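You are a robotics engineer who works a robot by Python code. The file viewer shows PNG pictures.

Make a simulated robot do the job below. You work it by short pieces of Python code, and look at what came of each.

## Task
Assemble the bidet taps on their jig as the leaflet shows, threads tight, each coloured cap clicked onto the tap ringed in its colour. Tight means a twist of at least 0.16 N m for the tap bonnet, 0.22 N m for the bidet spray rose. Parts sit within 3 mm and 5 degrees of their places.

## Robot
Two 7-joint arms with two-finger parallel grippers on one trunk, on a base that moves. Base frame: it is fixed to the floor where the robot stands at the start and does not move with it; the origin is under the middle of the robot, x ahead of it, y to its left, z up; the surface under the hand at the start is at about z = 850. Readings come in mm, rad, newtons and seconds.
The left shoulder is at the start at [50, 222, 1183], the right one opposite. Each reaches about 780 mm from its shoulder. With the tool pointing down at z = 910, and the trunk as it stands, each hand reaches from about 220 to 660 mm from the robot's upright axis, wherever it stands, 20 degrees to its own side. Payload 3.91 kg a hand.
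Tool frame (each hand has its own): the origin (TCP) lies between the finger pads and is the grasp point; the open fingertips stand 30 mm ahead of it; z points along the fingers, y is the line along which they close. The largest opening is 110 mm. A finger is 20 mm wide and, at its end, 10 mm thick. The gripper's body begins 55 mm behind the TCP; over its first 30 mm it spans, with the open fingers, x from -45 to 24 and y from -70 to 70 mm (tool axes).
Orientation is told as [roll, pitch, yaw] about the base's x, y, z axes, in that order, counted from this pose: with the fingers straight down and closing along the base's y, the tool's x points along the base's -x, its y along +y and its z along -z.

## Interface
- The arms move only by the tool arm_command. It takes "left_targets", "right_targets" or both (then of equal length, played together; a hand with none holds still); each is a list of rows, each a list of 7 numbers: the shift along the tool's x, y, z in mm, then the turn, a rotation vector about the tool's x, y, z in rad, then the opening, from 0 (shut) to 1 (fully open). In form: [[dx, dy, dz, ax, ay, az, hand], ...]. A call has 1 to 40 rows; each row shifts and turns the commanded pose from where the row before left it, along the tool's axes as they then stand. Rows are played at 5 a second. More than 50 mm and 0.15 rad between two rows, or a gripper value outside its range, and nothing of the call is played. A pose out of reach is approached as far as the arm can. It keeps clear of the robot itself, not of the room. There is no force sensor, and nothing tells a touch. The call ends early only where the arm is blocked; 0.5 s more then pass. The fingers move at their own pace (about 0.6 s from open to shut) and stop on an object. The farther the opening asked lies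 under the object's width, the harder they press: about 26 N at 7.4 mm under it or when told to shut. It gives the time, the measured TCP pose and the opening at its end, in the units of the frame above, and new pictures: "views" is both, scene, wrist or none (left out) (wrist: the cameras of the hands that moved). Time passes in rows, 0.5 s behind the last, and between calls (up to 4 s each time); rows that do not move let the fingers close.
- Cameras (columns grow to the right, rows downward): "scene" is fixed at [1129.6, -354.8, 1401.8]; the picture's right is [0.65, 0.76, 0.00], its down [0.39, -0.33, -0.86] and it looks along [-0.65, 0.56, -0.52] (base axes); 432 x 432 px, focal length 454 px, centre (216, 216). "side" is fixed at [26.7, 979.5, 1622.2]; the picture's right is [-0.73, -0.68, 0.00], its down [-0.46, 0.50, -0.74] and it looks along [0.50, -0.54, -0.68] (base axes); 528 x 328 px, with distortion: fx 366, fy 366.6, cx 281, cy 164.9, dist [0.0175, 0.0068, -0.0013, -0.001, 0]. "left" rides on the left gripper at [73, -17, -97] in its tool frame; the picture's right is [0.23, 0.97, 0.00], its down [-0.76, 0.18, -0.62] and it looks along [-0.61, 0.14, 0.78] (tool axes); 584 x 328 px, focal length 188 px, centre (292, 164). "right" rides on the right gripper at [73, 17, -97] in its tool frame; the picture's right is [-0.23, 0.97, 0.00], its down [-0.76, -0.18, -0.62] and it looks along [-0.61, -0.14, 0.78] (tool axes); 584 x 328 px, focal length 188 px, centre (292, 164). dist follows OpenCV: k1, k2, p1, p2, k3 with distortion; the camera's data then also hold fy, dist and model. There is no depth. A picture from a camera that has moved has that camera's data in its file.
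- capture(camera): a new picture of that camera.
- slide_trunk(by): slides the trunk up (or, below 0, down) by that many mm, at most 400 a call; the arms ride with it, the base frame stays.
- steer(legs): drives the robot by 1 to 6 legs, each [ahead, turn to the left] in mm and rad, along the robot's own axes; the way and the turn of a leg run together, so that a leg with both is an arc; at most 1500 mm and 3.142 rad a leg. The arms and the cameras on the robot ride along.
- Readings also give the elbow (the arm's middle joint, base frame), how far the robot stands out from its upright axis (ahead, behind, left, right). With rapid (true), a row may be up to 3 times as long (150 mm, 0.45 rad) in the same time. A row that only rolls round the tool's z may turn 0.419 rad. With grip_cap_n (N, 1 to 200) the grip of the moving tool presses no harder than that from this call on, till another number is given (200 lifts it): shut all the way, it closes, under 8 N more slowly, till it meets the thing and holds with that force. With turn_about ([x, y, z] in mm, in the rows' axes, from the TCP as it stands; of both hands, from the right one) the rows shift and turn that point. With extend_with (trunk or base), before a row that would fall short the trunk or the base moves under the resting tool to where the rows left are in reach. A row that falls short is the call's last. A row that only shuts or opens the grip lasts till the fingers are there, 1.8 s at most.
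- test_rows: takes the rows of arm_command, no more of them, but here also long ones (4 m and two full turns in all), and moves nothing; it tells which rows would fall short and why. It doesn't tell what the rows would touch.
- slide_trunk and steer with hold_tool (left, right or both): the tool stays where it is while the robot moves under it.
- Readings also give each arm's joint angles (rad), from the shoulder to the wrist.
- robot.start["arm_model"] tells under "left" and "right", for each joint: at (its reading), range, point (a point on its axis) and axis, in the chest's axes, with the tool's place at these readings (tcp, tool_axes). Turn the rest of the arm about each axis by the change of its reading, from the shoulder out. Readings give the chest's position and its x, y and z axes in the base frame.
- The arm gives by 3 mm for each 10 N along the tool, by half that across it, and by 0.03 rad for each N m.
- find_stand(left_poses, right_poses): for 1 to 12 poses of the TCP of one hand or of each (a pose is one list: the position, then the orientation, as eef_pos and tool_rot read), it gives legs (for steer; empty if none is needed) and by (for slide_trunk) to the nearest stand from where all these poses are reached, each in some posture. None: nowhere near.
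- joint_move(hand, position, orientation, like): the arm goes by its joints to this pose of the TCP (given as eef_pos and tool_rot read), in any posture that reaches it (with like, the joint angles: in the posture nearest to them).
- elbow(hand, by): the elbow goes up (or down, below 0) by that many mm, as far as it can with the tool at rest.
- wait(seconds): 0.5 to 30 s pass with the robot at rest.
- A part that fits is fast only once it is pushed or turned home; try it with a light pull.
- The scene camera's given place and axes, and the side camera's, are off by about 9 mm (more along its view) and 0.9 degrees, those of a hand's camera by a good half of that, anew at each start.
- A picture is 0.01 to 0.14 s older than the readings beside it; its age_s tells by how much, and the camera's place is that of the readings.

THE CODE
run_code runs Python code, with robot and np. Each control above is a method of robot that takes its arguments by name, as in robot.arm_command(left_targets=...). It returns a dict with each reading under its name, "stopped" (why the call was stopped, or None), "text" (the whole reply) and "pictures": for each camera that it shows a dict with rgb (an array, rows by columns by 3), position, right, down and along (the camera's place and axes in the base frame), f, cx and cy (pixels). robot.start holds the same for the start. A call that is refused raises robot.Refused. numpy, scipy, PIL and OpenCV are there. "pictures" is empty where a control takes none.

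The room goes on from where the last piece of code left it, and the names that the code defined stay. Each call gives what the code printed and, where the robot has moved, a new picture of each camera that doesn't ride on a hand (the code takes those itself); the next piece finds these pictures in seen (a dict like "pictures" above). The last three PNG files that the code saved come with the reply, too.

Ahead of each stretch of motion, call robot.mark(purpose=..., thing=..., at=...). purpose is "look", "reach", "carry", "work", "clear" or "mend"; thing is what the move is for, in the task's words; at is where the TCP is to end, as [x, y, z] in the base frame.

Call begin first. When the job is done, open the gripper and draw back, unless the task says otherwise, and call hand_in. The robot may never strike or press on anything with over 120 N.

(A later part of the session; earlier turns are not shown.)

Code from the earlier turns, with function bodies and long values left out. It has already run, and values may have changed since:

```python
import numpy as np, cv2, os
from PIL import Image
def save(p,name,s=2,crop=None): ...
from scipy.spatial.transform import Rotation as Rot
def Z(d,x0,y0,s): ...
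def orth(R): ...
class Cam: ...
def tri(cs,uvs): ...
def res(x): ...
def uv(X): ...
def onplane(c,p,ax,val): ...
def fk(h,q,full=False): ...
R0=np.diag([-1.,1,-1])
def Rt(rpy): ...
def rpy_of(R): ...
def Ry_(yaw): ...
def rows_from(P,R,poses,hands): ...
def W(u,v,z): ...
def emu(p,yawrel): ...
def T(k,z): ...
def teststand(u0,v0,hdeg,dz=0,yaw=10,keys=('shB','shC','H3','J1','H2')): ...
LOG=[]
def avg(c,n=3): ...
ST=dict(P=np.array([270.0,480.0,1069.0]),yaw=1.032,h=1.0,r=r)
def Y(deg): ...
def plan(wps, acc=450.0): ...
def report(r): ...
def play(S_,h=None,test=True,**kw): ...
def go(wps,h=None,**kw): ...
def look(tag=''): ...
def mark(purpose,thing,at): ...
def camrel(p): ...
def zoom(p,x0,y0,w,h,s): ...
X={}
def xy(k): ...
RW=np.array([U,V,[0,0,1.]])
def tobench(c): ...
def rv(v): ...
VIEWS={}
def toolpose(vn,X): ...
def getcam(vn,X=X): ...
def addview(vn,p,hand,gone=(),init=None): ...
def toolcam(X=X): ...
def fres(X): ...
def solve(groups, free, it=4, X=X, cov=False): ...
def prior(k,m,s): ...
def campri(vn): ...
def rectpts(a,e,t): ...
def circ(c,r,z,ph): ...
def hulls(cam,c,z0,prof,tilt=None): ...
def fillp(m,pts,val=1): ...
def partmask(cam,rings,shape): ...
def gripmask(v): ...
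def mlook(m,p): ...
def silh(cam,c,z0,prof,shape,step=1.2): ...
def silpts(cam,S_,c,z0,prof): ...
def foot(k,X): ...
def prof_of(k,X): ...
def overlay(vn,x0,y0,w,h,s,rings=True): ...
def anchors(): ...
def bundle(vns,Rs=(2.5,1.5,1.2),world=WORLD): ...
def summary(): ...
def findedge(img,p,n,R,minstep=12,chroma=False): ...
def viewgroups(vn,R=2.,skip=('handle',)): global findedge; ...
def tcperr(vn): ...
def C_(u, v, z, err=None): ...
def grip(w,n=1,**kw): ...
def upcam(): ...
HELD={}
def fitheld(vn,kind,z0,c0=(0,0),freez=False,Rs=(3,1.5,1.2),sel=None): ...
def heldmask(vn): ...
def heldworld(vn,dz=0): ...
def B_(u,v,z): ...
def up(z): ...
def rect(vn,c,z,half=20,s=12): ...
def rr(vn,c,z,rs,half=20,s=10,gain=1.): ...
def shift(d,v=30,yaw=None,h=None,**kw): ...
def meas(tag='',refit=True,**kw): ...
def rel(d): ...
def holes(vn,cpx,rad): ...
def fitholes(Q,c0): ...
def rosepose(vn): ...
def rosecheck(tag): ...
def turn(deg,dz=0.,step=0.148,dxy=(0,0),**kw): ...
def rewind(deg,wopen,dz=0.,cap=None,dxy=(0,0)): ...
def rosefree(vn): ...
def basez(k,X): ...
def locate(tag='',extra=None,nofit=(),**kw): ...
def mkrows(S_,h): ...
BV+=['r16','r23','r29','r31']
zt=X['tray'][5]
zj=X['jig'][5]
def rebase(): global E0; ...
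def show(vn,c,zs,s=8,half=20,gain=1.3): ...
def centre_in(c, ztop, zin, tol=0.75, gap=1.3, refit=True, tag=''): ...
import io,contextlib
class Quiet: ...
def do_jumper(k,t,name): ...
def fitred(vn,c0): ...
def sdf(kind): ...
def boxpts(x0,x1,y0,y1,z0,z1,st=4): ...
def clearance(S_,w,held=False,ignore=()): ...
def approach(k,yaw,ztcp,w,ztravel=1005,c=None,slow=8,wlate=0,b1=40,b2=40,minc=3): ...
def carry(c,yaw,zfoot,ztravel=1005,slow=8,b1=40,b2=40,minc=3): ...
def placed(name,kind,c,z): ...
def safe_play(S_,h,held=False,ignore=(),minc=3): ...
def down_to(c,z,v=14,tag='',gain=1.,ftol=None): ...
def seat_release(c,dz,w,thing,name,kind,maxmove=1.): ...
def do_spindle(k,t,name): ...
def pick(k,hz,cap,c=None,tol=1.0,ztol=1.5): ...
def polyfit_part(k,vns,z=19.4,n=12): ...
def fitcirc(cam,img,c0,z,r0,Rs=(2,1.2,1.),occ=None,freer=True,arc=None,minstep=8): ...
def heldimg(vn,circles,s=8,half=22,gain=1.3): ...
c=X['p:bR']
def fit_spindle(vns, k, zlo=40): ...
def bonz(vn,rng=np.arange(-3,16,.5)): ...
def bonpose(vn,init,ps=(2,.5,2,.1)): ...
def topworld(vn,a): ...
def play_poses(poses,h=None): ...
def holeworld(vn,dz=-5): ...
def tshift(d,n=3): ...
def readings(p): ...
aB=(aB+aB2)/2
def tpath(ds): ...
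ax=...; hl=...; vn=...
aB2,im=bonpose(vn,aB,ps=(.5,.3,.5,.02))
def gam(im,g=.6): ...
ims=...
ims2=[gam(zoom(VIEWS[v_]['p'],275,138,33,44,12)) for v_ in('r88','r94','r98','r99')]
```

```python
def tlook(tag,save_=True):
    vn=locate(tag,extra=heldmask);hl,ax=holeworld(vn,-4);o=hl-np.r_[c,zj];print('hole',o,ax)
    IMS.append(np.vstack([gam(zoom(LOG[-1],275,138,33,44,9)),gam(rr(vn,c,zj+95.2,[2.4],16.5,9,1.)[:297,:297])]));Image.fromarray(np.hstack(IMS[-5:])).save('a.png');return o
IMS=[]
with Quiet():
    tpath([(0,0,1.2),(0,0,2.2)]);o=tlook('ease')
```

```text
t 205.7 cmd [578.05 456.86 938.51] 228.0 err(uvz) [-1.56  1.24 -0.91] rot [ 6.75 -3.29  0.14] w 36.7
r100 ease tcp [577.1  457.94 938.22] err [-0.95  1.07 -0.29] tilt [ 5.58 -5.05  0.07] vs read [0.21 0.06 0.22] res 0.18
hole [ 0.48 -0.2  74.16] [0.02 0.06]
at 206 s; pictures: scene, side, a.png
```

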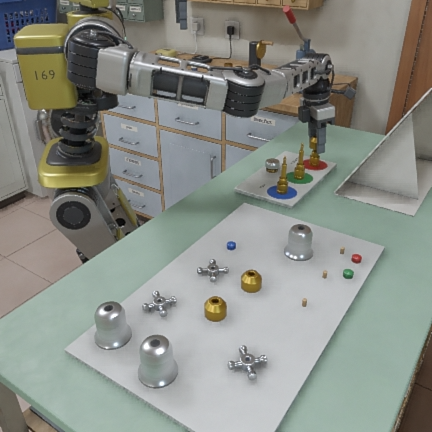

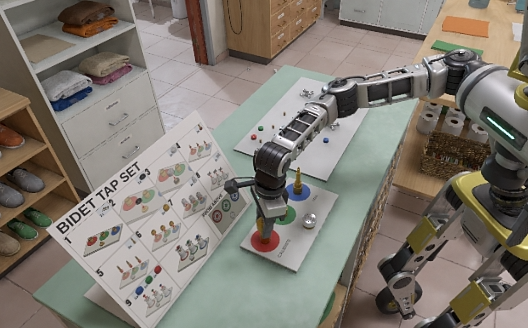

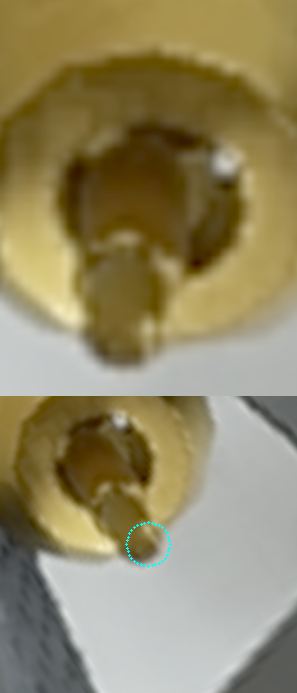

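```python
with Quiet():
    e=np.array([-.62,.78,0])
    tpath([e*.6+[0,0,-.5],e*1.4+[0,0,-.9],e*2.2+[0,0,-1.],e*2.8+[0,0,-1.]]);o=tlook('drag')
```

```text
t 206.9 cmd [576.32 459.05 937.51] 228.0 err(uvz) [-2.26 -0.37  0.79] rot [ 6.7  -3.39  0.13] w 36.7
r101 drag tcp [574.81 459.1  938.38] err [-1.5   0.05  0.88] tilt [ 5.59 -5.11  0.07] vs read [ 0.44 -0.05  0.13] res 0.18
hole [-1.81  0.96 74.33] [-0.04  0.05]
at 207 s; pictures: scene, side, a.png
```

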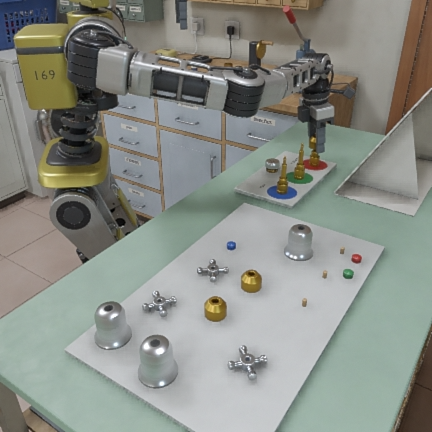

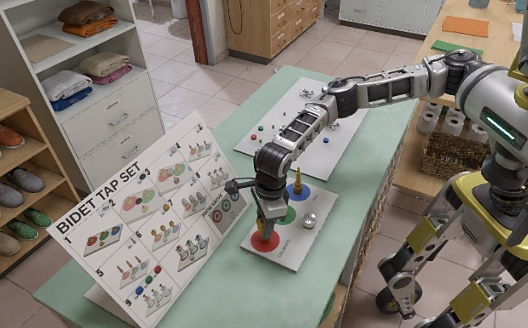

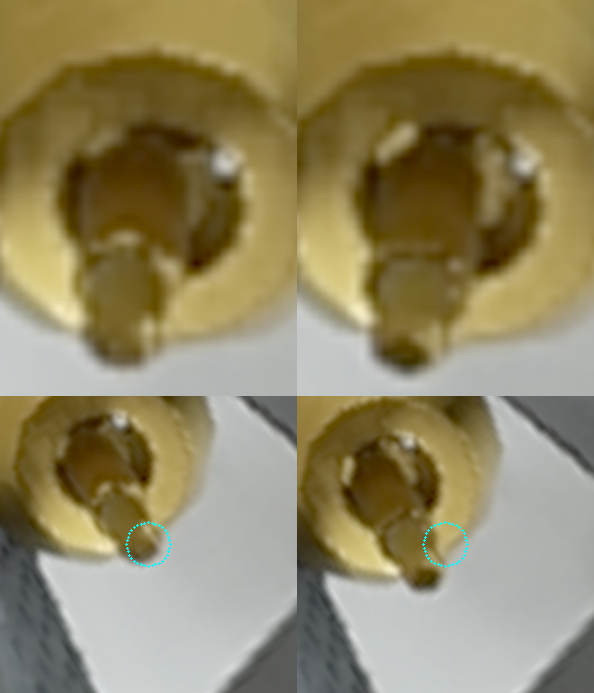

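```python
with Quiet():
    e=np.array([-.55,.83,0])
    tpath([e*.7,e*1.5,e*2.2,e*2.6]);o=tlook('drag')
```

```text
t 208.0 cmd [574.89 461.21 937.51] 228.0 err(uvz) [-0.39  0.56  1.29] rot [ 6.54 -3.32  0.13] w 36.7
r102 drag tcp [574.75 461.65 938.49] err [-0.13  0.45  0.99] tilt [ 5.41 -5.    0.04] vs read [-0.11 -0.14 -0.1 ] res 0.15
hole [-1.87  3.52 74.44] [0.07 0.23]
at 208 s; pictures: scene, side, a.png
```

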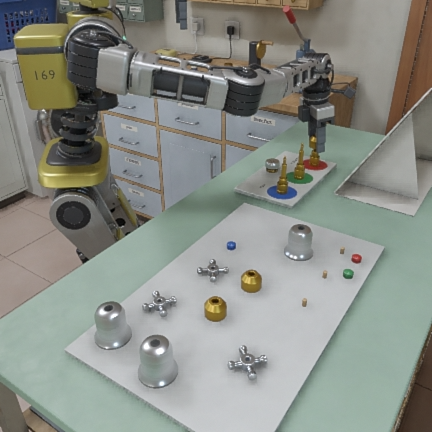

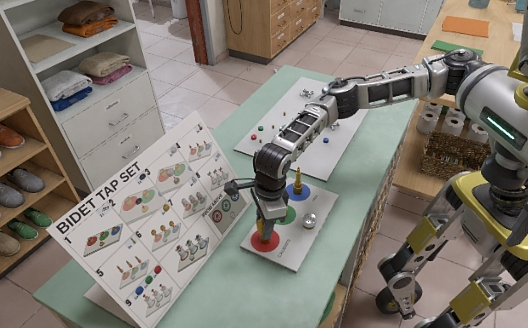

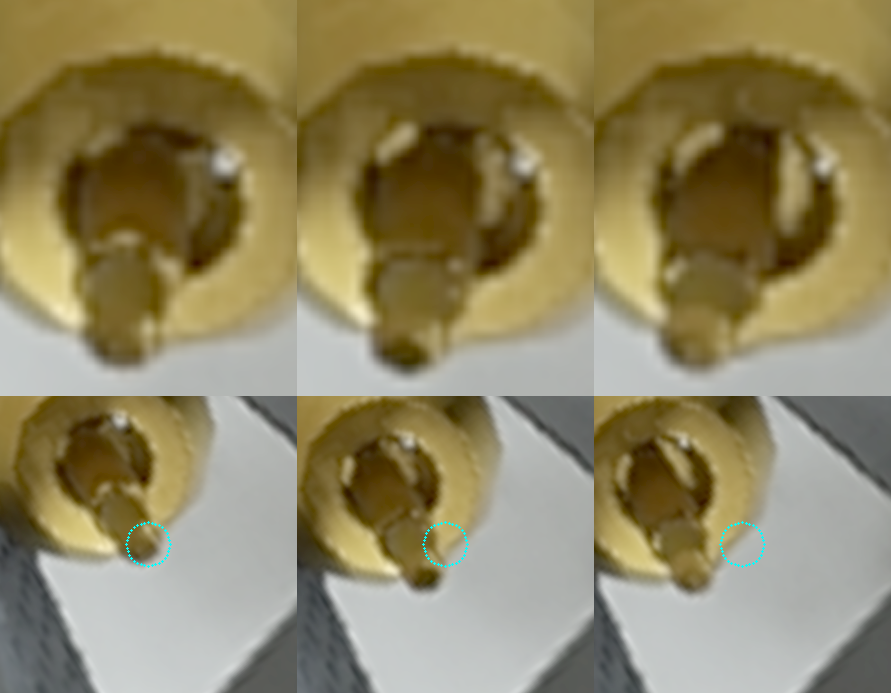

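```python
with Quiet():
    e=np.array([-.75,.66,0])
    tpath([e*.7,e*1.4,e*2.]);o=tlook('drag')
```

```text
t 208.6 cmd [573.39 462.53 937.51] 228.0 err(uvz) [-1.09  2.55 -1.21] rot [ 6.59 -3.34  0.13] w 36.7
r103 drag tcp [573.32 463.74 936.69] err [-0.06  1.22 -0.82] tilt [ 5.44 -5.04  0.06] vs read [ 0.28 -0.18  0.04] res 0.16
hole [-3.3   5.6  72.63] [0.03 0.19]
at 209 s; pictures: scene, side, a.png
```

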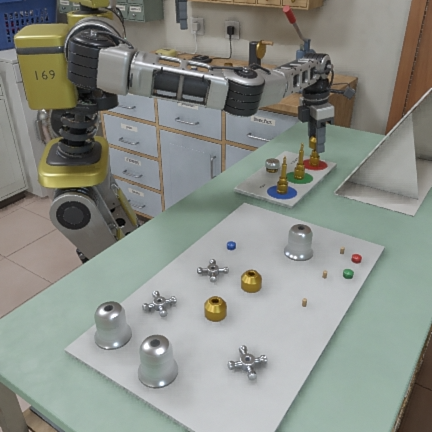

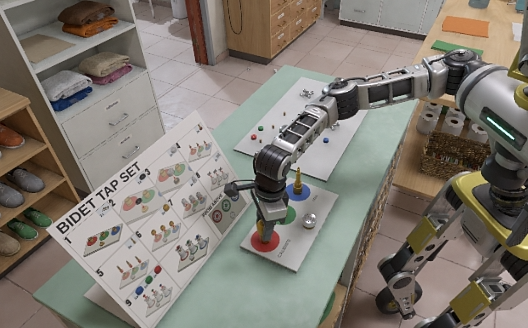

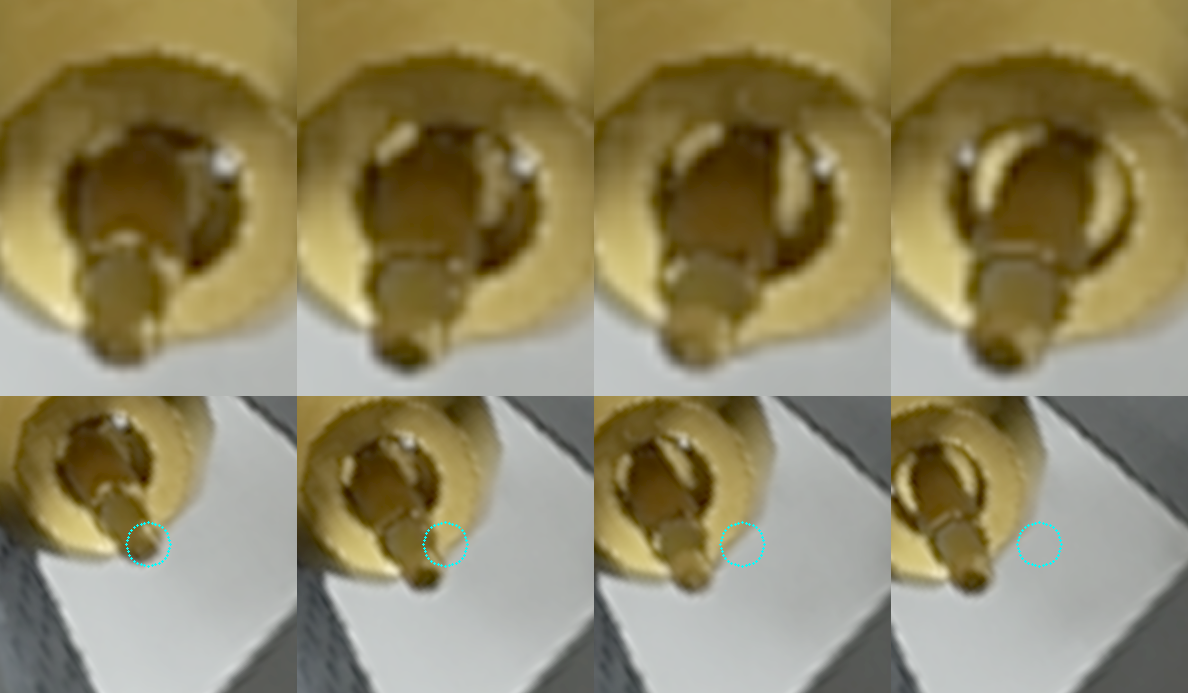

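```python
with Quiet():
    d=np.array([-o[0]+.8,-o[1]+.2,0])
    tpath([d*.15+[0,0,-.8],d*.5+[0,0,-2],d*.85+[0,0,-3.5],d+[0,0,-5.5],d+[0,0,-7]]);o=tlook('back')
    assert o[2]<68
    mark('carry','tap bonnet onto the red tap',B_(*c,zj+22+25))
    tshift([-o[0]*.8,-o[1]*.8,54.5-o[2]],4);o=tlook('low')
    assert o[2]<56
    if np.hypot(*o[:2])<1.1:
        tpath([(-o[0]*.7,-o[1]*.7,-.8),(-o[0]*.7,-o[1]*.7,-2.2),(-o[0]*.7,-o[1]*.7,-3.8),(-o[0]*.7,-o[1]*.7,-5.5)]);o=tlook('collar')
```

```text
t 210.0 cmd [577.48 457.12 930.51] 228.0 err(uvz) [-2.27  2.37 -1.41] rot [ 6.59 -3.34  0.13] w 36.7
r104 back tcp [576.79 458.19 929.59] err [-0.7   1.07 -0.92] tilt [ 5.47 -5.03  0.01] vs read [ 0.74 -0.12 -0.35] res 0.2 
hole [ 0.16  0.06 65.54] [0.04 0.16]
t 211.3 cmd [577.35 457.08 919.47] 228.0 err(uvz) [-2.13 -0.91 -0.87] rot [ 6.59 -3.34  0.13] w 36.7
r105 low tcp [575.98 456.55 918.05] err [-1.38 -0.53 -1.42] tilt [ 5.45 -5.02  0.01] vs read [ 0.54  0.85 -0.29] res 0.24
hole [-0.65 -1.59 53.99] [0.05 0.18]
at 211 s; pictures: scene, side, a.png
```

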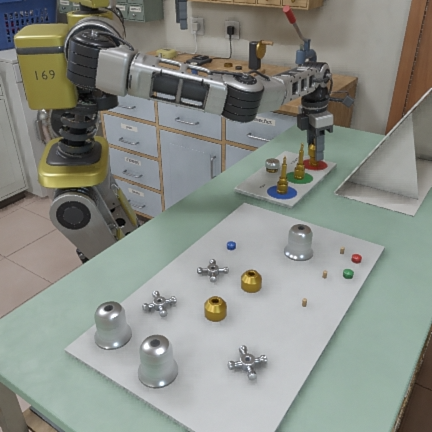

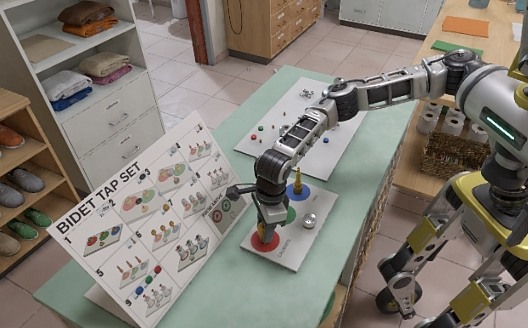

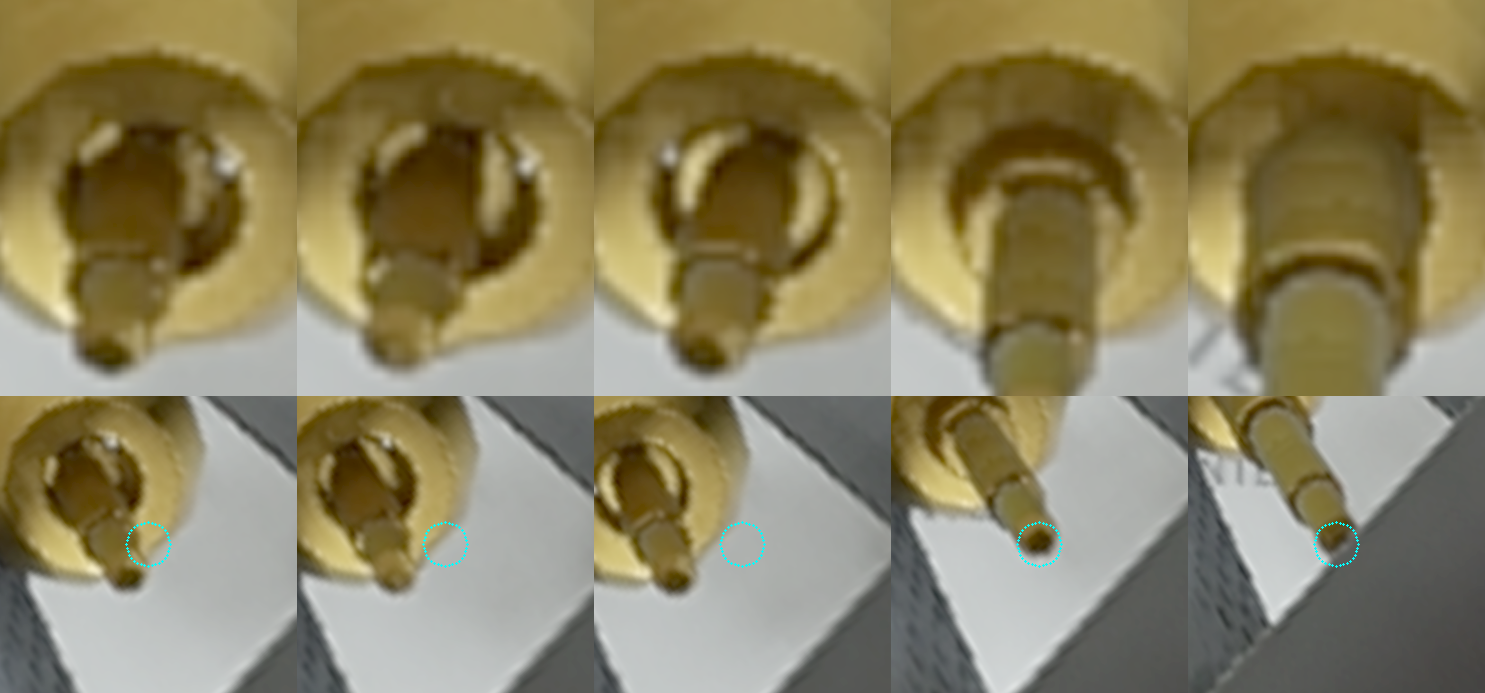

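```python
aB2,im=bonpose('r105',aB,ps=(1,.3,1,.03))
Image.fromarray(np.hstack([overlay('r105',120,0,340,204,2.5),im])).save('a.png')
for v_ in('r91','r98','r104','r105'):
    print(v_,[(k,len(e),round(float(np.median(np.abs(f(X))))*.25,2)) for k,e,f in VIEWS[v_]['dbg']])
A2={c_:avg(c_) for c_ in ['scene','side']}
Image.fromarray(np.hstack([zoom(A2['scene'],290,120,50,55,9),zoom(A2['side'],240,200,50,55,9)])).save('b.png')
```

```text
r105 top [-0.88 -0.07  4.04] tilt deg -7.6 res 0.2 151
r91 [('boB', 23, 0.03), ('boC', 14, 0.04), ('tray2', 4, 0.2), ('jig0', 16, 0.4), ('ringB', 23, 0.08), ('ringG', 60, 0.08), ('ringR', 101, 0.08)]
r98 [('jig0', 5, 0.59), ('jig3', 122, 0.71), ('ringG', 44, 0.06), ('ringR', 82, 0.1)]
r104 [('jig0', 5, 0.58), ('jig3', 120, 0.76), ('ringG', 44, 0.1), ('ringR', 80, 0.1)]
r105 [('jig0', 9, 0.69), ('jig3', 131, 0.82), ('ringG', 46, 0.09), ('ringR', 86, 0.12)]
at 211 s; pictures: a.png, b.png
```

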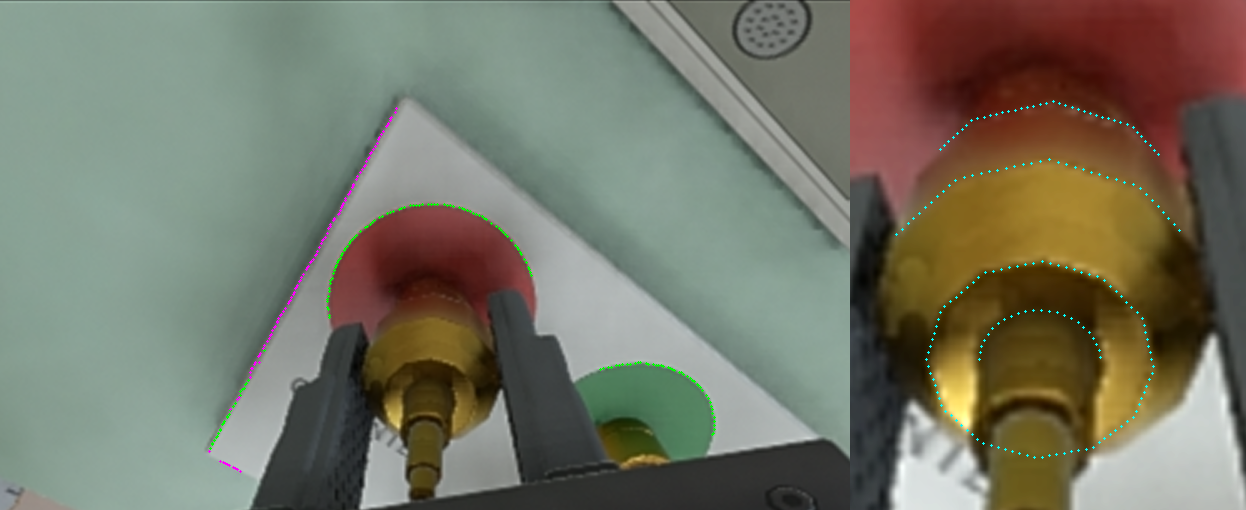

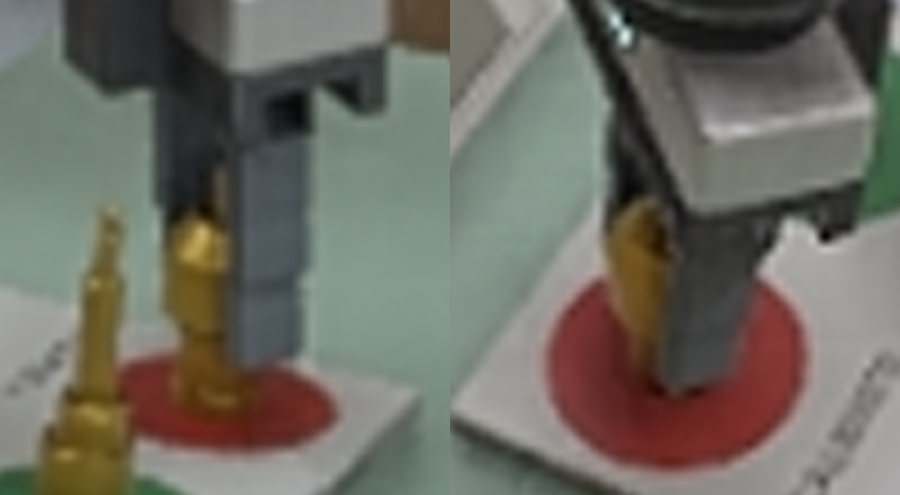

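```python
BV+=['r85','r91','r98','r105']
sd=bundle(BV,(1.5,1.2),world=['jig','ringR','ringG','ringB','ringr']);print(X['jig'],X['ringR'],X['ringG'],X['ringB'],X['he'][:3]);zj=X['jig'][5]
for t in 'BGR': X['p:b'+t]=X['ring'+t].copy()
c=X['p:bR'];o=holeworld('r105',-4)[0]-np.r_[c,zj];print(o)
with Quiet():
    d=np.array([-o[0],-o[1],0])*.6
    tpath([d*.6+[0,0,-.2],d+[0,0,-.6],d+[0,0,-1.2]]);o=tlook('low')
    if np.hypot(*o[:2])<.9:
        d=np.array([-o[0],-o[1],0])*.5
        tpath([d+[0,0,-.6],d+[0,0,-1.6],d+[0,0,-2.9],d+[0,0,-4.2]]);o=tlook('collar')
```

```text
[467.88 624.72 225.04 502.07  -0.   863.85] [576.56 458.3 ] [576.27 363.36] [576.   268.47] [ 71.04  16.79 -97.28]
[-0.7  -1.63 53.97]
t 212.1 cmd [577.78 458.05 918.27] 228.0 err(uvz) [-2.36  0.66 -1.07] rot [ 6.59 -3.34  0.13] w 36.7
r106 low tcp [576.33 457.82 917.78] err [-1.44 -0.23 -0.49] tilt [ 5.49 -4.98  0.07] vs read [ 0.58 -0.02  0.46] res 0.22
hole [-0.19 -0.27 53.7 ] [0.08 0.14]
t 213.1 cmd [577.87 458.19 914.07] 228.0 err(uvz) [-1.94  0.9   1.53] rot [ 6.59 -3.34  0.13] w 36.7
r107 collar tcp [576.45 458.99 916.2 ] err [-1.43  0.8   2.13] tilt [ 5.46 -5.06  0.06] vs read [-0.14  0.3   0.05] res 0.19
hole [-0.08  0.89 52.11] [0.   0.18]
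at 213 s; pictures: scene, side, a.png
```

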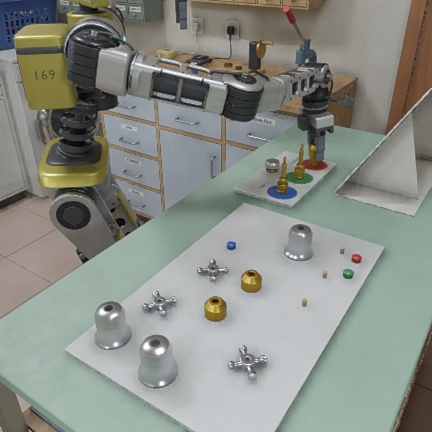

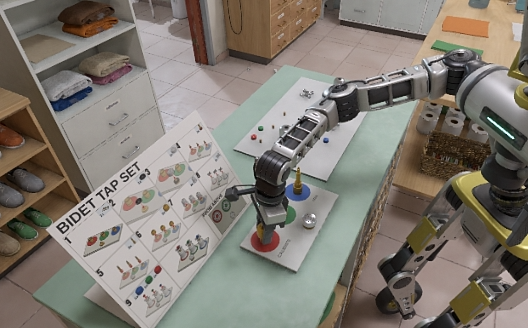

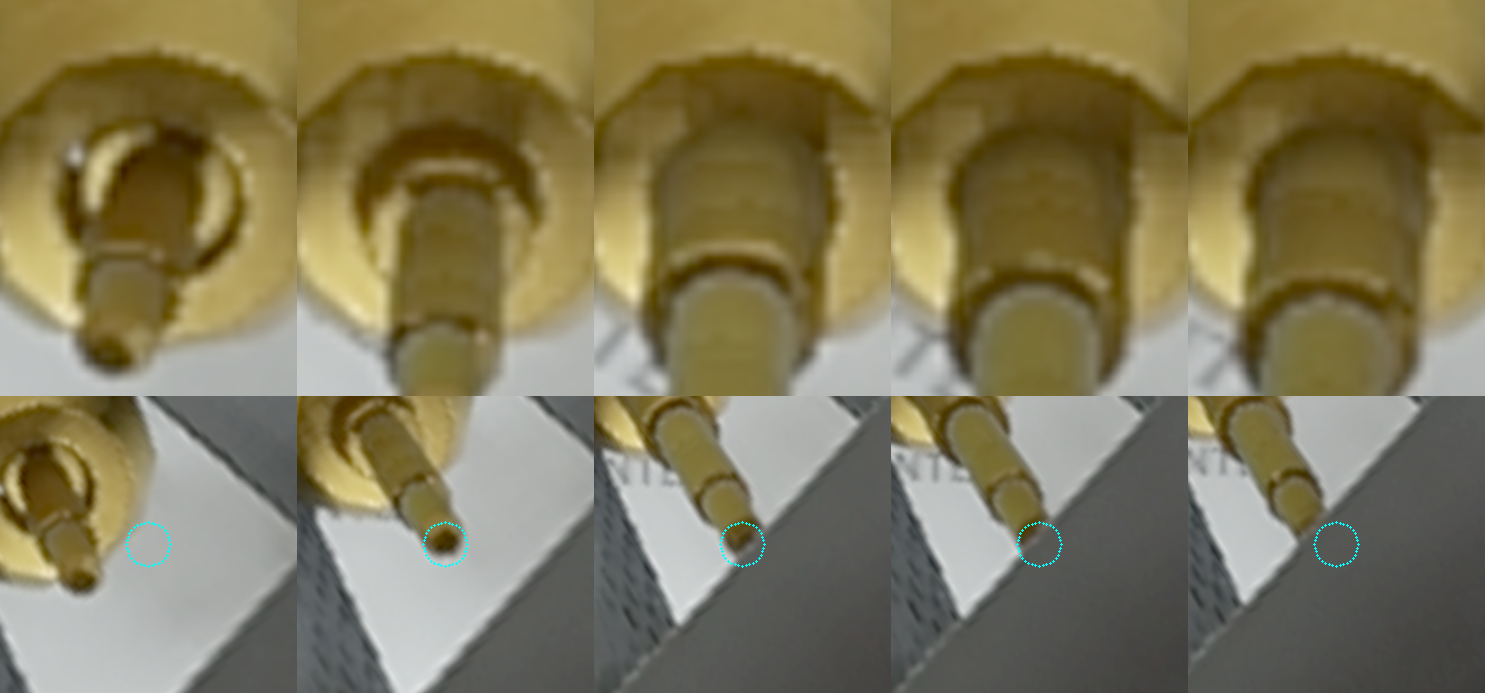

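```python
with Quiet():
    tpath([(-.1,-.2,1.2),(-.3,-.7,1.5),(-.5,-1.1,1.2),(-.5,-1.2,.8)]);o=tlook('ease')
```

```text
t 214.2 cmd [577.37 456.99 914.87] 228.0 err(uvz) [-1.61  1.11 -0.87] rot [ 6.59 -3.34  0.13] w 36.7
r108 ease tcp [576.36 457.97 913.73] err [-1.01  0.98 -1.14] tilt [ 5.53 -4.98  0.05] vs read [ 0.39 -0.26  0.07] res 0.22
hole [-0.16 -0.13 49.65] [0.09 0.11]
at 214 s; pictures: scene, side, a.png
```

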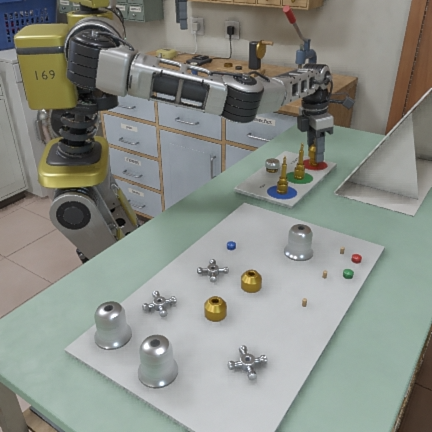

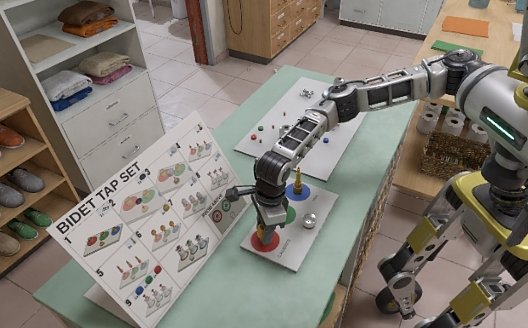

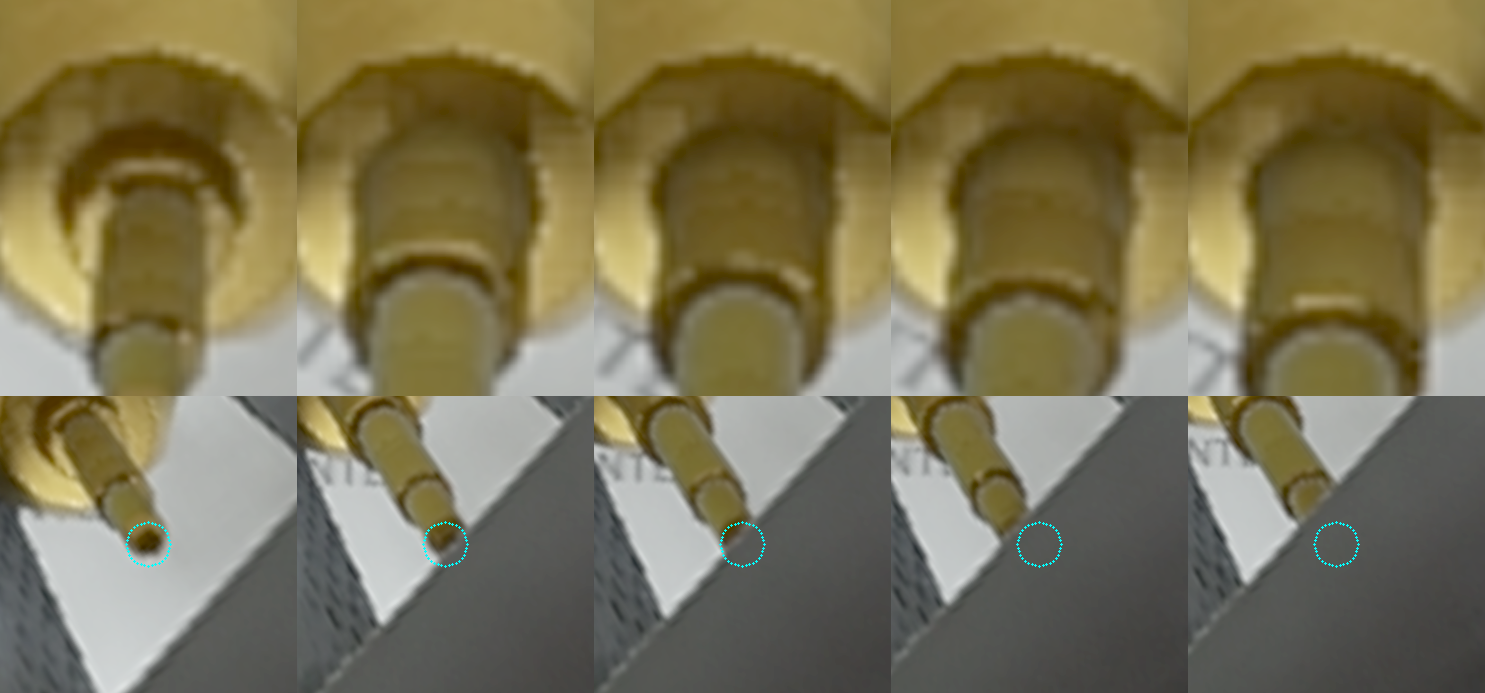

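```python
with Quiet():
    tpath([(0,0,-.8),(0,0,-2),(0,0,-3.2),(0,0,-4)]);o=tlook('thread')
```

```text
t 215.5 cmd [577.37 456.99 910.87] 228.0 err(uvz) [-1.82  1.48 -3.87] rot [ 6.75 -3.29  0.14] w 36.7
r109 thread tcp [576.16 457.77 908.34] err [-1.21  0.78 -2.53] tilt [ 5.62 -5.04  0.1 ] vs read [ 0.48 -0.2   0.34] res 0.24
hole [-0.37 -0.32 44.26] [0.03 0.02]
at 215 s; pictures: scene, side, a.png
```

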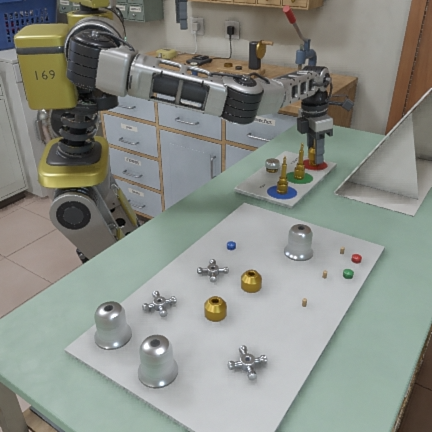

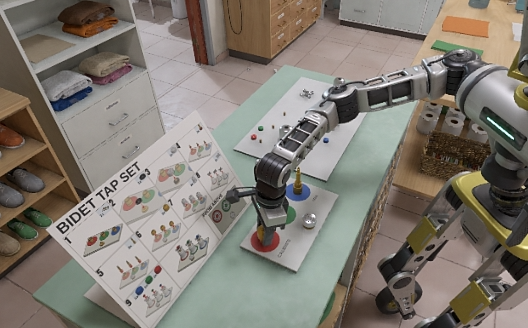

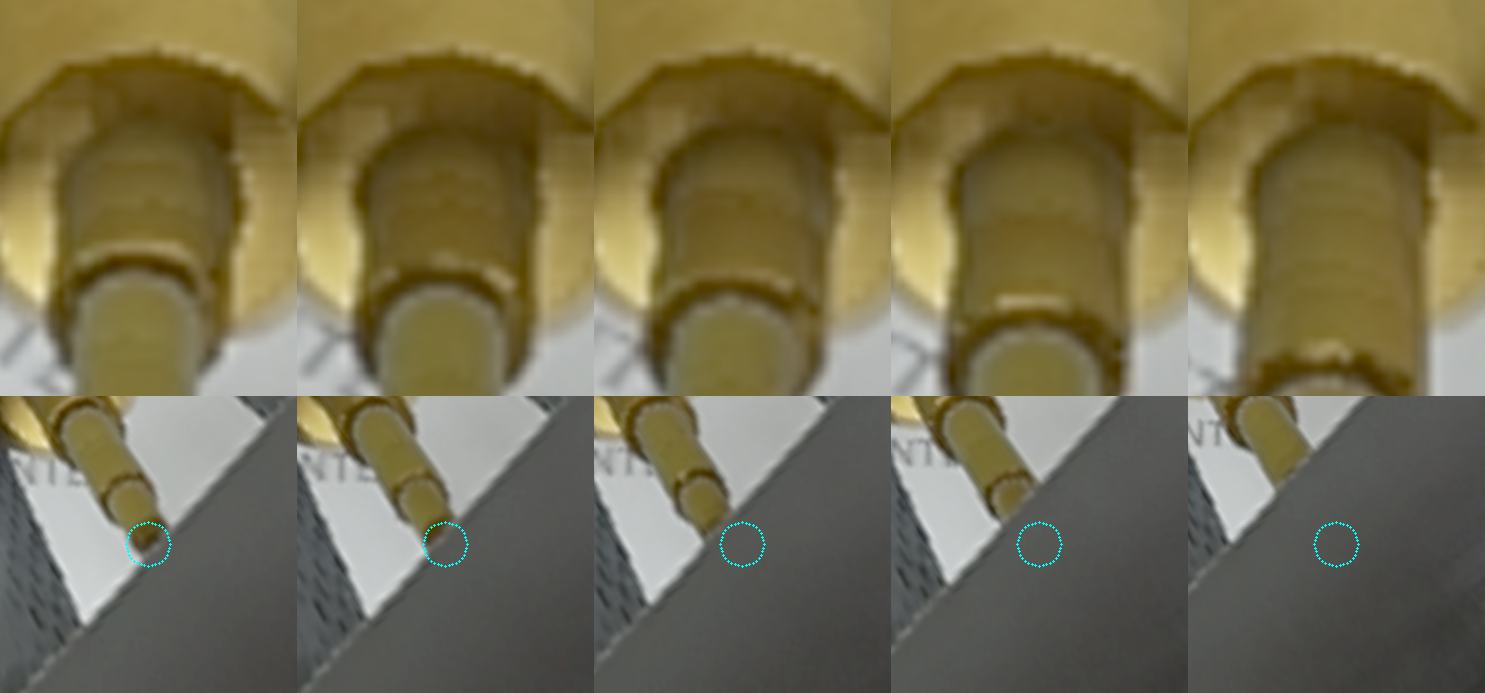

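```python
with Quiet():
    mark('mend','tap bonnet',B_(*c,zj+19+36))
    grip(50)
    P1=B_(*c,zj+18+35.5)-RW.T@np.array([-1.3,.7,-1.]);Re=Rot.from_matrix(ST['Rerr']).as_rotvec();P0_=ST['P'].copy()
    play_poses([(P0_+(P1-P0_)*f,rv(Re*(1-f))@Ry_(ST['yaw'])) for f in(.15,.5,.85,1)]);ST['Rerr']=np.eye(3)
    HELD.update(z=-35.5,c=np.zeros(2));vn=locate('upright',extra=heldmask)
def bonz(vn,c,zs):
    # height of a bonnet that sits on the tap's axis
    P_,R_=toolpose(vn,X);best=[]
    for z in zs:
        t=R0@R_.T@(np.r_[c,zj+z+29]-P_)
        with contextlib.redirect_stdout(io.StringIO()) as b: a,im=bonpose(vn,[*t,0],ps=(.15,.3,1.5,.01))
        best.append((float(b.getvalue().split('res')[1].split()[0])+.004*(194-int(b.getvalue().split()[-1])),topworld(vn,a)-np.r_[c,zj+29],im))
    best.sort(key=lambda a:a[0]);print('bonnet foot',best[0][1],round(best[0][0],2));return best[0]
b=bonz(vn,c,(14,16,18,20));Image.fromarray(b[2]).save('a.png')
```

```text
t 216.2 cmd [577.37 456.99 910.87] 228.0 err(uvz) [-3.31  0.23 -1.07] rot [-0.03  0.08  0.07] w 50.4
t 217.3 cmd [577.86 457.6  918.35] 228.0 err(uvz) [-2.44 -1.08 -1.85] rot [-0.03  0.08  0.07] w 50.4
r110 upright tcp [576.54 457.62 917.65] err [-1.32  0.01 -0.7 ] tilt [-0.02  0.05  0.05] vs read [0.75 0.5  0.45] res 0.07
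bonnet foot [ 0.13 -0.11 20.7 ] 0.26
at 217 s; pictures: scene, side, a.png
```

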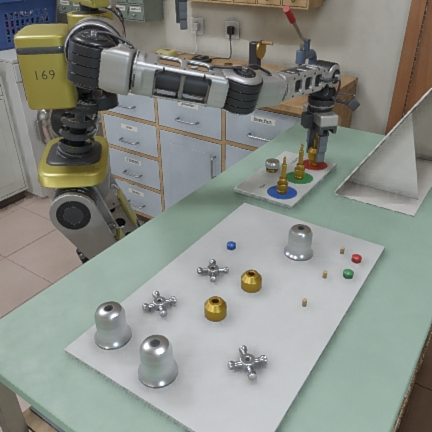

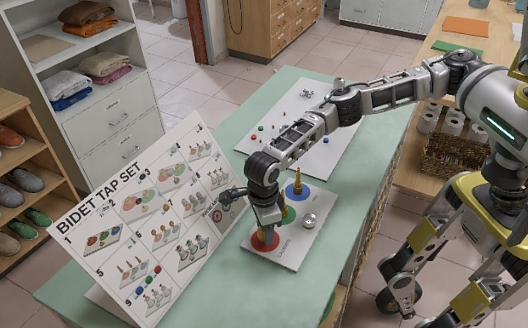

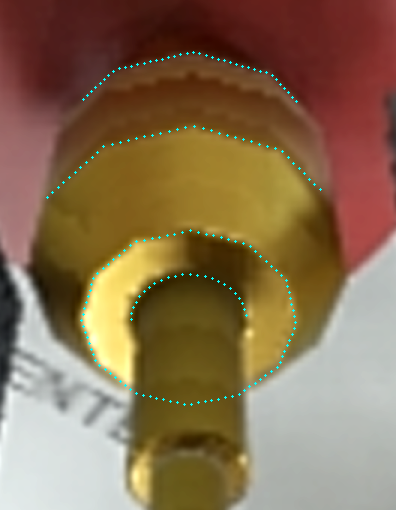

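```python
def stroke(deg,dz,step=.3,dxy=(0,0)):
    a=np.radians(deg);n=int(np.ceil((a-.26)/step));w=np.r_[.13,np.full(n,(a-.26)/n),.13];f=np.cumsum(w)
    zf=np.r_[.6,np.full(n,.6),1.];d=RW.T@np.array([*dxy,0])
    return play([np.r_[ST['P']+d+[0,0,dz*z_],ST['yaw']-x] for x,z_ in zip(f,zf)])
def bonangle(vn):
    # turn of the 12 flats against the pads, in degrees
    cam=upcam();img=VIEWS[vn]['img'];P_,R_=toolpose(vn,X);t=R0@R_.T@(np.r_[c,zj+BZ[0]]-P_);occ=gripmask(VIEWS[vn]);out=[]
    for r0,z,ph in((18.6,19.5,np.linspace(1.9,4.0,70)),(11.7,29,np.linspace(.6,5.4,90))):
        p=cam.proj(circ(t,r0,t[2]+z,ph));q=cam.proj(circ(t,r0+1,t[2]+z,ph))-p;tt=cam.proj(circ(t,r0,t[2]+z,ph+1e-3))-p;n=np.c_[tt[:,1],-tt[:,0]]/np.linalg.norm(tt,axis=1)[:,None]
        d,ok=findedge(img,p,n,1.5,4);ok&=mlook(occ,p)==0;dr=(d/(q*n).sum(1))[ok];ph=ph[ok]
        M=np.c_[np.cos(12*ph),np.sin(12*ph),np.ones(len(ph)),np.cos(ph),np.sin(ph)];a=np.linalg.lstsq(M,dr,rcond=1e-3)[0]
        out.append((round(float(np.degrees(np.arctan2(a[1],a[0]))/12%30-15),1),round(float(np.hypot(*a[:2])),2)))
    return out
BZ=[20.7]
def boncheck(tag):
    vn=locate(tag,extra=heldmask);z=X['c:'+vn][2]-zj+HELD['z'];BZ[0]=z;lag=np.degrees(X['c:'+vn][5])
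    print('BON foot by hand %.2f'%z,'lag seen %.2f read %.2f'%(lag,np.degrees(VIEWS[vn]['meas'][5])),'w',ST['r']['right_width'],'flats',bonangle(vn),'q7',ST['r']['right_joint angles'][6],'elbow z',ST['r']['right_elbow'][2]);return z,lag
with Quiet():
    mark('work','screw on the tap bonnet',B_(*c,zj+14.5+33))
    grip(0,grip_cap_n=18);vn=locate('gripped',extra=heldmask);HELD['z']=zj+20.7-X['c:'+vn][2];print(bonangle(vn))
    shift([0,0,-1.2],8);boncheck('pressed')
    stroke(300,-1.4);boncheck('300');b=bonz(ST['vn'],c,(BZ[0]-1,BZ[0]+1))
Image.fromarray(np.hstack([b[2],overlay(ST['vn'],120,0,340,204,2.5)])).save('a.png')
```

```text
t 218.3 cmd [577.86 457.6  918.35] 228.0 err(uvz) [-2.86 -0.75 -1.75] rot [-0.03  0.08  0.07] w 36.8
r111 gripped tcp [576.23 457.93 917.78] err [-1.63  0.33 -0.57] tilt [0.02 0.12 0.07] vs read [0.87 0.52 0.43] res 0.08
[(-0.1, 0.28), (0.3, 0.25)]
t 218.7 cmd [577.86 457.6  917.15] 228.0 err(uvz) [-2.86 -0.75 -0.55] rot [-0.03  0.08  0.07] w 36.8
r112 pressed tcp [576.19 457.94 917.78] err [-1.67  0.34  0.62] tilt [0.02 0.08 0.07] vs read [0.7  0.57 0.42] res 0.08
BON foot by hand 20.70 lag seen 0.07 read 0.09 w 36.8 flats [(-0.1, 0.28), (0.4, 0.25)] q7 -2.608 elbow z 1121.5
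t 222.9 cmd [577.86 457.6  915.75] -72.0 err(uvz) [-2.46  0.69 -0.25] rot [-0.02  0.13  0.01] w 36.8
r113 300 tcp [576.7  457.78 916.7 ] err [-1.17  0.18  0.94] tilt [0.01 0.14 0.05] vs read [ 1.29 -0.5   0.62] res 0.11
BON foot by hand 19.62 lag seen 0.05 read -0.02 w 36.8 flats [(-2.8, 0.22), (0.7, 0.2)] q7 2.559 elbow z 1089.5
bonnet foot [ 0.04  0.12 20.02] 0.35
at 223 s; pictures: scene, side, a.png
```

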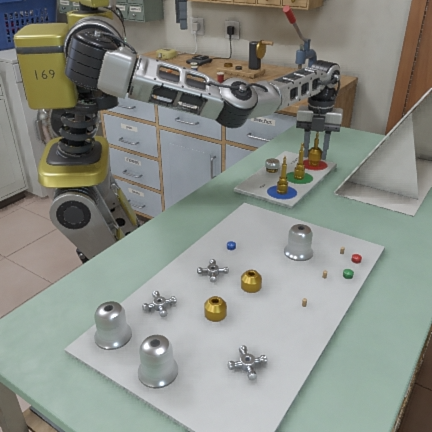

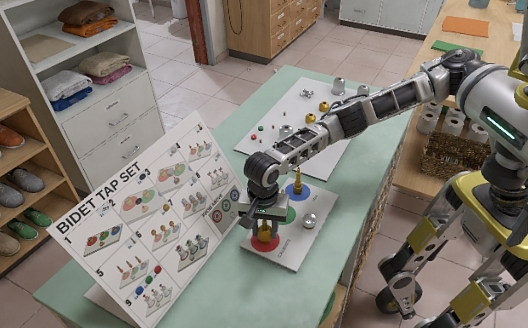

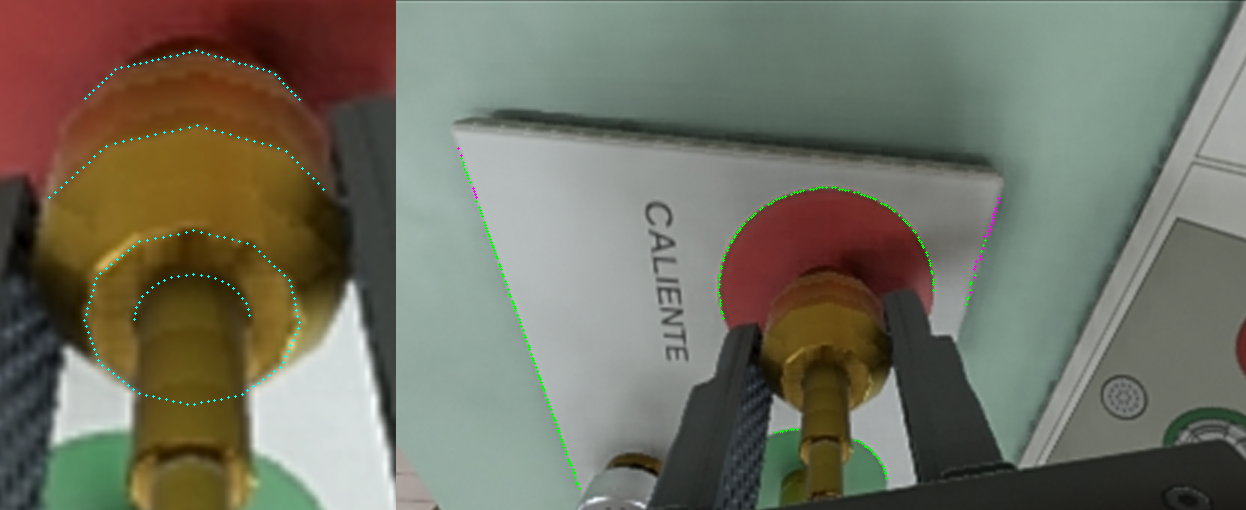

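```python
def regrip(back,cap=18,hz=34.3):
    grip(48);vn=locate('open',extra=heldmask)
    d=np.r_[c,zj+BZ[0]+hz]-X['c:'+vn][:3];d[:2]=np.clip(d[:2]*.5,-1,1)
    a=np.radians(back);n=int(np.ceil((a-.28)/.415));f=np.cumsum(np.r_[.14,np.full(n,(a-.28)/n),.14])
    play([np.r_[rel(d),ST['yaw']+x] for x in f])
    grip(0,grip_cap_n=cap);vn=locate('regripped',extra=heldmask);HELD['z']=zj+BZ[0]-X['c:'+vn][2]
def screw(chunks,pitch=1.5,lagmax=.5):
    for i,deg in enumerate(chunks):
        stroke(deg,-pitch*deg/360-(.4 if i==0 else 0));z,lag=boncheck('stroke')
        if lag>lagmax or abs(ST['r']['right_width']-36.8)>.6: return True
    return False
class Terse(Quiet):
    def __exit__(s,*a):
        s.c.__exit__(*a)
        for l in s.b.getvalue().splitlines():
            if l[:2]=='t ' and 'STOP' not in l: continue
            if l[0]=='r' and l[1].isdigit():
                print(l.split(' tcp ')[0],'err'+l.split(' err')[1].split('tilt')[0],'vs read'+l.split('vs read')[1].split('sd')[0]);continue
            print(l[:200])
with Terse():
    for k in range(2):
        regrip(300);tight=screw([150,150])
        b=bonz(ST['vn'],c,(BZ[0]-1,BZ[0]+1))
        if tight: break
print(tight,ST['r']['clock'])
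```

```text
r114 open err [-2.16 -0.67 -1.2 ]  vs read [0.53 0.22 0.56] 
r115 regripped err [-1.3   0.61 -0.4 ]  vs read [ 0.04 -0.59  0.55] 
r116 stroke err [-1.7  -0.81  0.03]  vs read [ 0.77 -0.01  0.92] 
BON foot by hand 19.02 lag seen -0.21 read -0.32 w 36.9 flats [(0.5, 0.22), (-0.4, 0.17)] q7 -0.003 elbow z 1110.4
r117 stroke err [-1.94  0.7   0.03]  vs read [ 0.46 -0.65  0.54] 
BON foot by hand 18.39 lag seen -0.27 read -0.34 w 36.9 flats [(-4.3, 0.11), (3.8, 0.13)] q7 2.564 elbow z 1092.4
bonnet foot [ 0.01  0.14 18.56] 0.37
r118 open err [-0.25  0.33 -0.02]  vs read [-0.55  0.12  0.67] 
r119 regripped err [-0.66  0.47 -0.4 ]  vs read [-0.16  0.24 -0.1 ] 
r120 stroke err [-1.03 -0.37  0.06]  vs read [0.6  0.02 0.69] 
BON foot by hand 17.83 lag seen -0.22 read -0.27 w 36.4 flats [(1.5, 0.26), (0.9, 0.17)] q7 -0.005 elbow z 1107.9
r121 stroke err [-1.19  0.51  0.25]  vs read [-0.04  0.21  0.13] 
BON foot by hand 17.39 lag seen -0.21 read -0.26 w 36.4 flats [(-3.2, 0.15), (3.2, 0.13)] q7 2.566 elbow z 1088.7
bonnet foot [ 0.05  0.02 17.34] 0.33
False 242.2
at 242 s; pictures: scene, side
```

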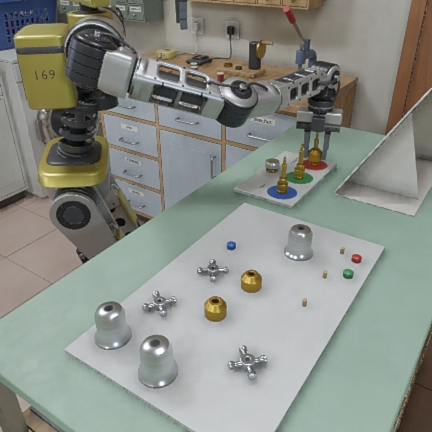

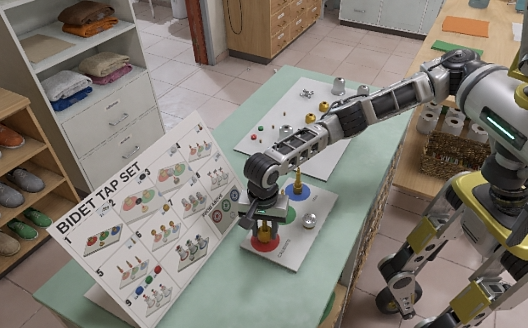

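```python
def screw(chunks,pitch=1.45,lagmax=.2):
    w0=ST['r']['right_width']
    for i,deg in enumerate(chunks):
        stroke(deg,-pitch*deg/360-(.4 if i==0 else 0));z,lag=boncheck('stroke');TURN[0]+=deg
        if lag>lagmax or ST['r']['right_width']-w0>.5: return True
    return False
TURN=[900]
with Terse():
    for k in range(2):
        regrip(300);tight=screw([100,100,100])
        b=bonz(ST['vn'],c,(BZ[0]-1,BZ[0]+1))
        if tight: break
print(tight,TURN,ST['r']['clock']);Image.fromarray(b[2]).save('a.png')
```

```text
r122 open err [-1.24  0.48  0.17]  vs read [ 0.25 -0.03  0.12] 
r123 regripped err [-1.4   0.04 -0.43]  vs read [-0.11 -0.09 -0.19] 
r124 stroke err [-1.15  0.44  0.52]  vs read [ 0.54 -0.19  1.13] 
BON foot by hand 17.54 lag seen -0.27 read -0.49 w 37.1 flats [(2.0, 0.16), (-1.0, 0.13)] q7 -0.869 elbow z 1112.6
r125 stroke err [-0.93  0.39  0.02]  vs read [0.85 0.13 0.79] 
BON foot by hand 16.63 lag seen 0.02 read 0.02 w 37.6 flats [(-9.0, 0.36), (-9.5, 0.19)] q7 0.846 elbow z 1104.8
r126 stroke err [-0.93 -0.38  0.55]  vs read [-0.16  0.18  0.46] 
BON foot by hand 16.76 lag seen 0.04 read -0.03 w 36.7 flats [(-1.9, 0.11), (1.5, 0.13)] q7 2.56 elbow z 1091.7
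bonnet foot [-0.01  0.14 16.72] 0.4
r127 open err [-1.01 -0.34  0.7 ]  vs read [-0.24  0.08  0.45] 
r128 regripped err [-1.05  0.15 -0.32]  vs read [-0.19  0.2   0.65] 
r129 stroke err [-1.51  0.55 -0.61]  vs read [0.37 0.1  1.34] 
BON foot by hand 15.67 lag seen 0.52 read 0.44 w 37.7 flats [(10.2, 0.35), (11.6, 0.1)] q7 -0.885 elbow z 1112.4
bonnet foot [ 0.03  0.04 16.18] 0.41
True [1300] 259.7
at 260 s; pictures: scene, side, a.png
```

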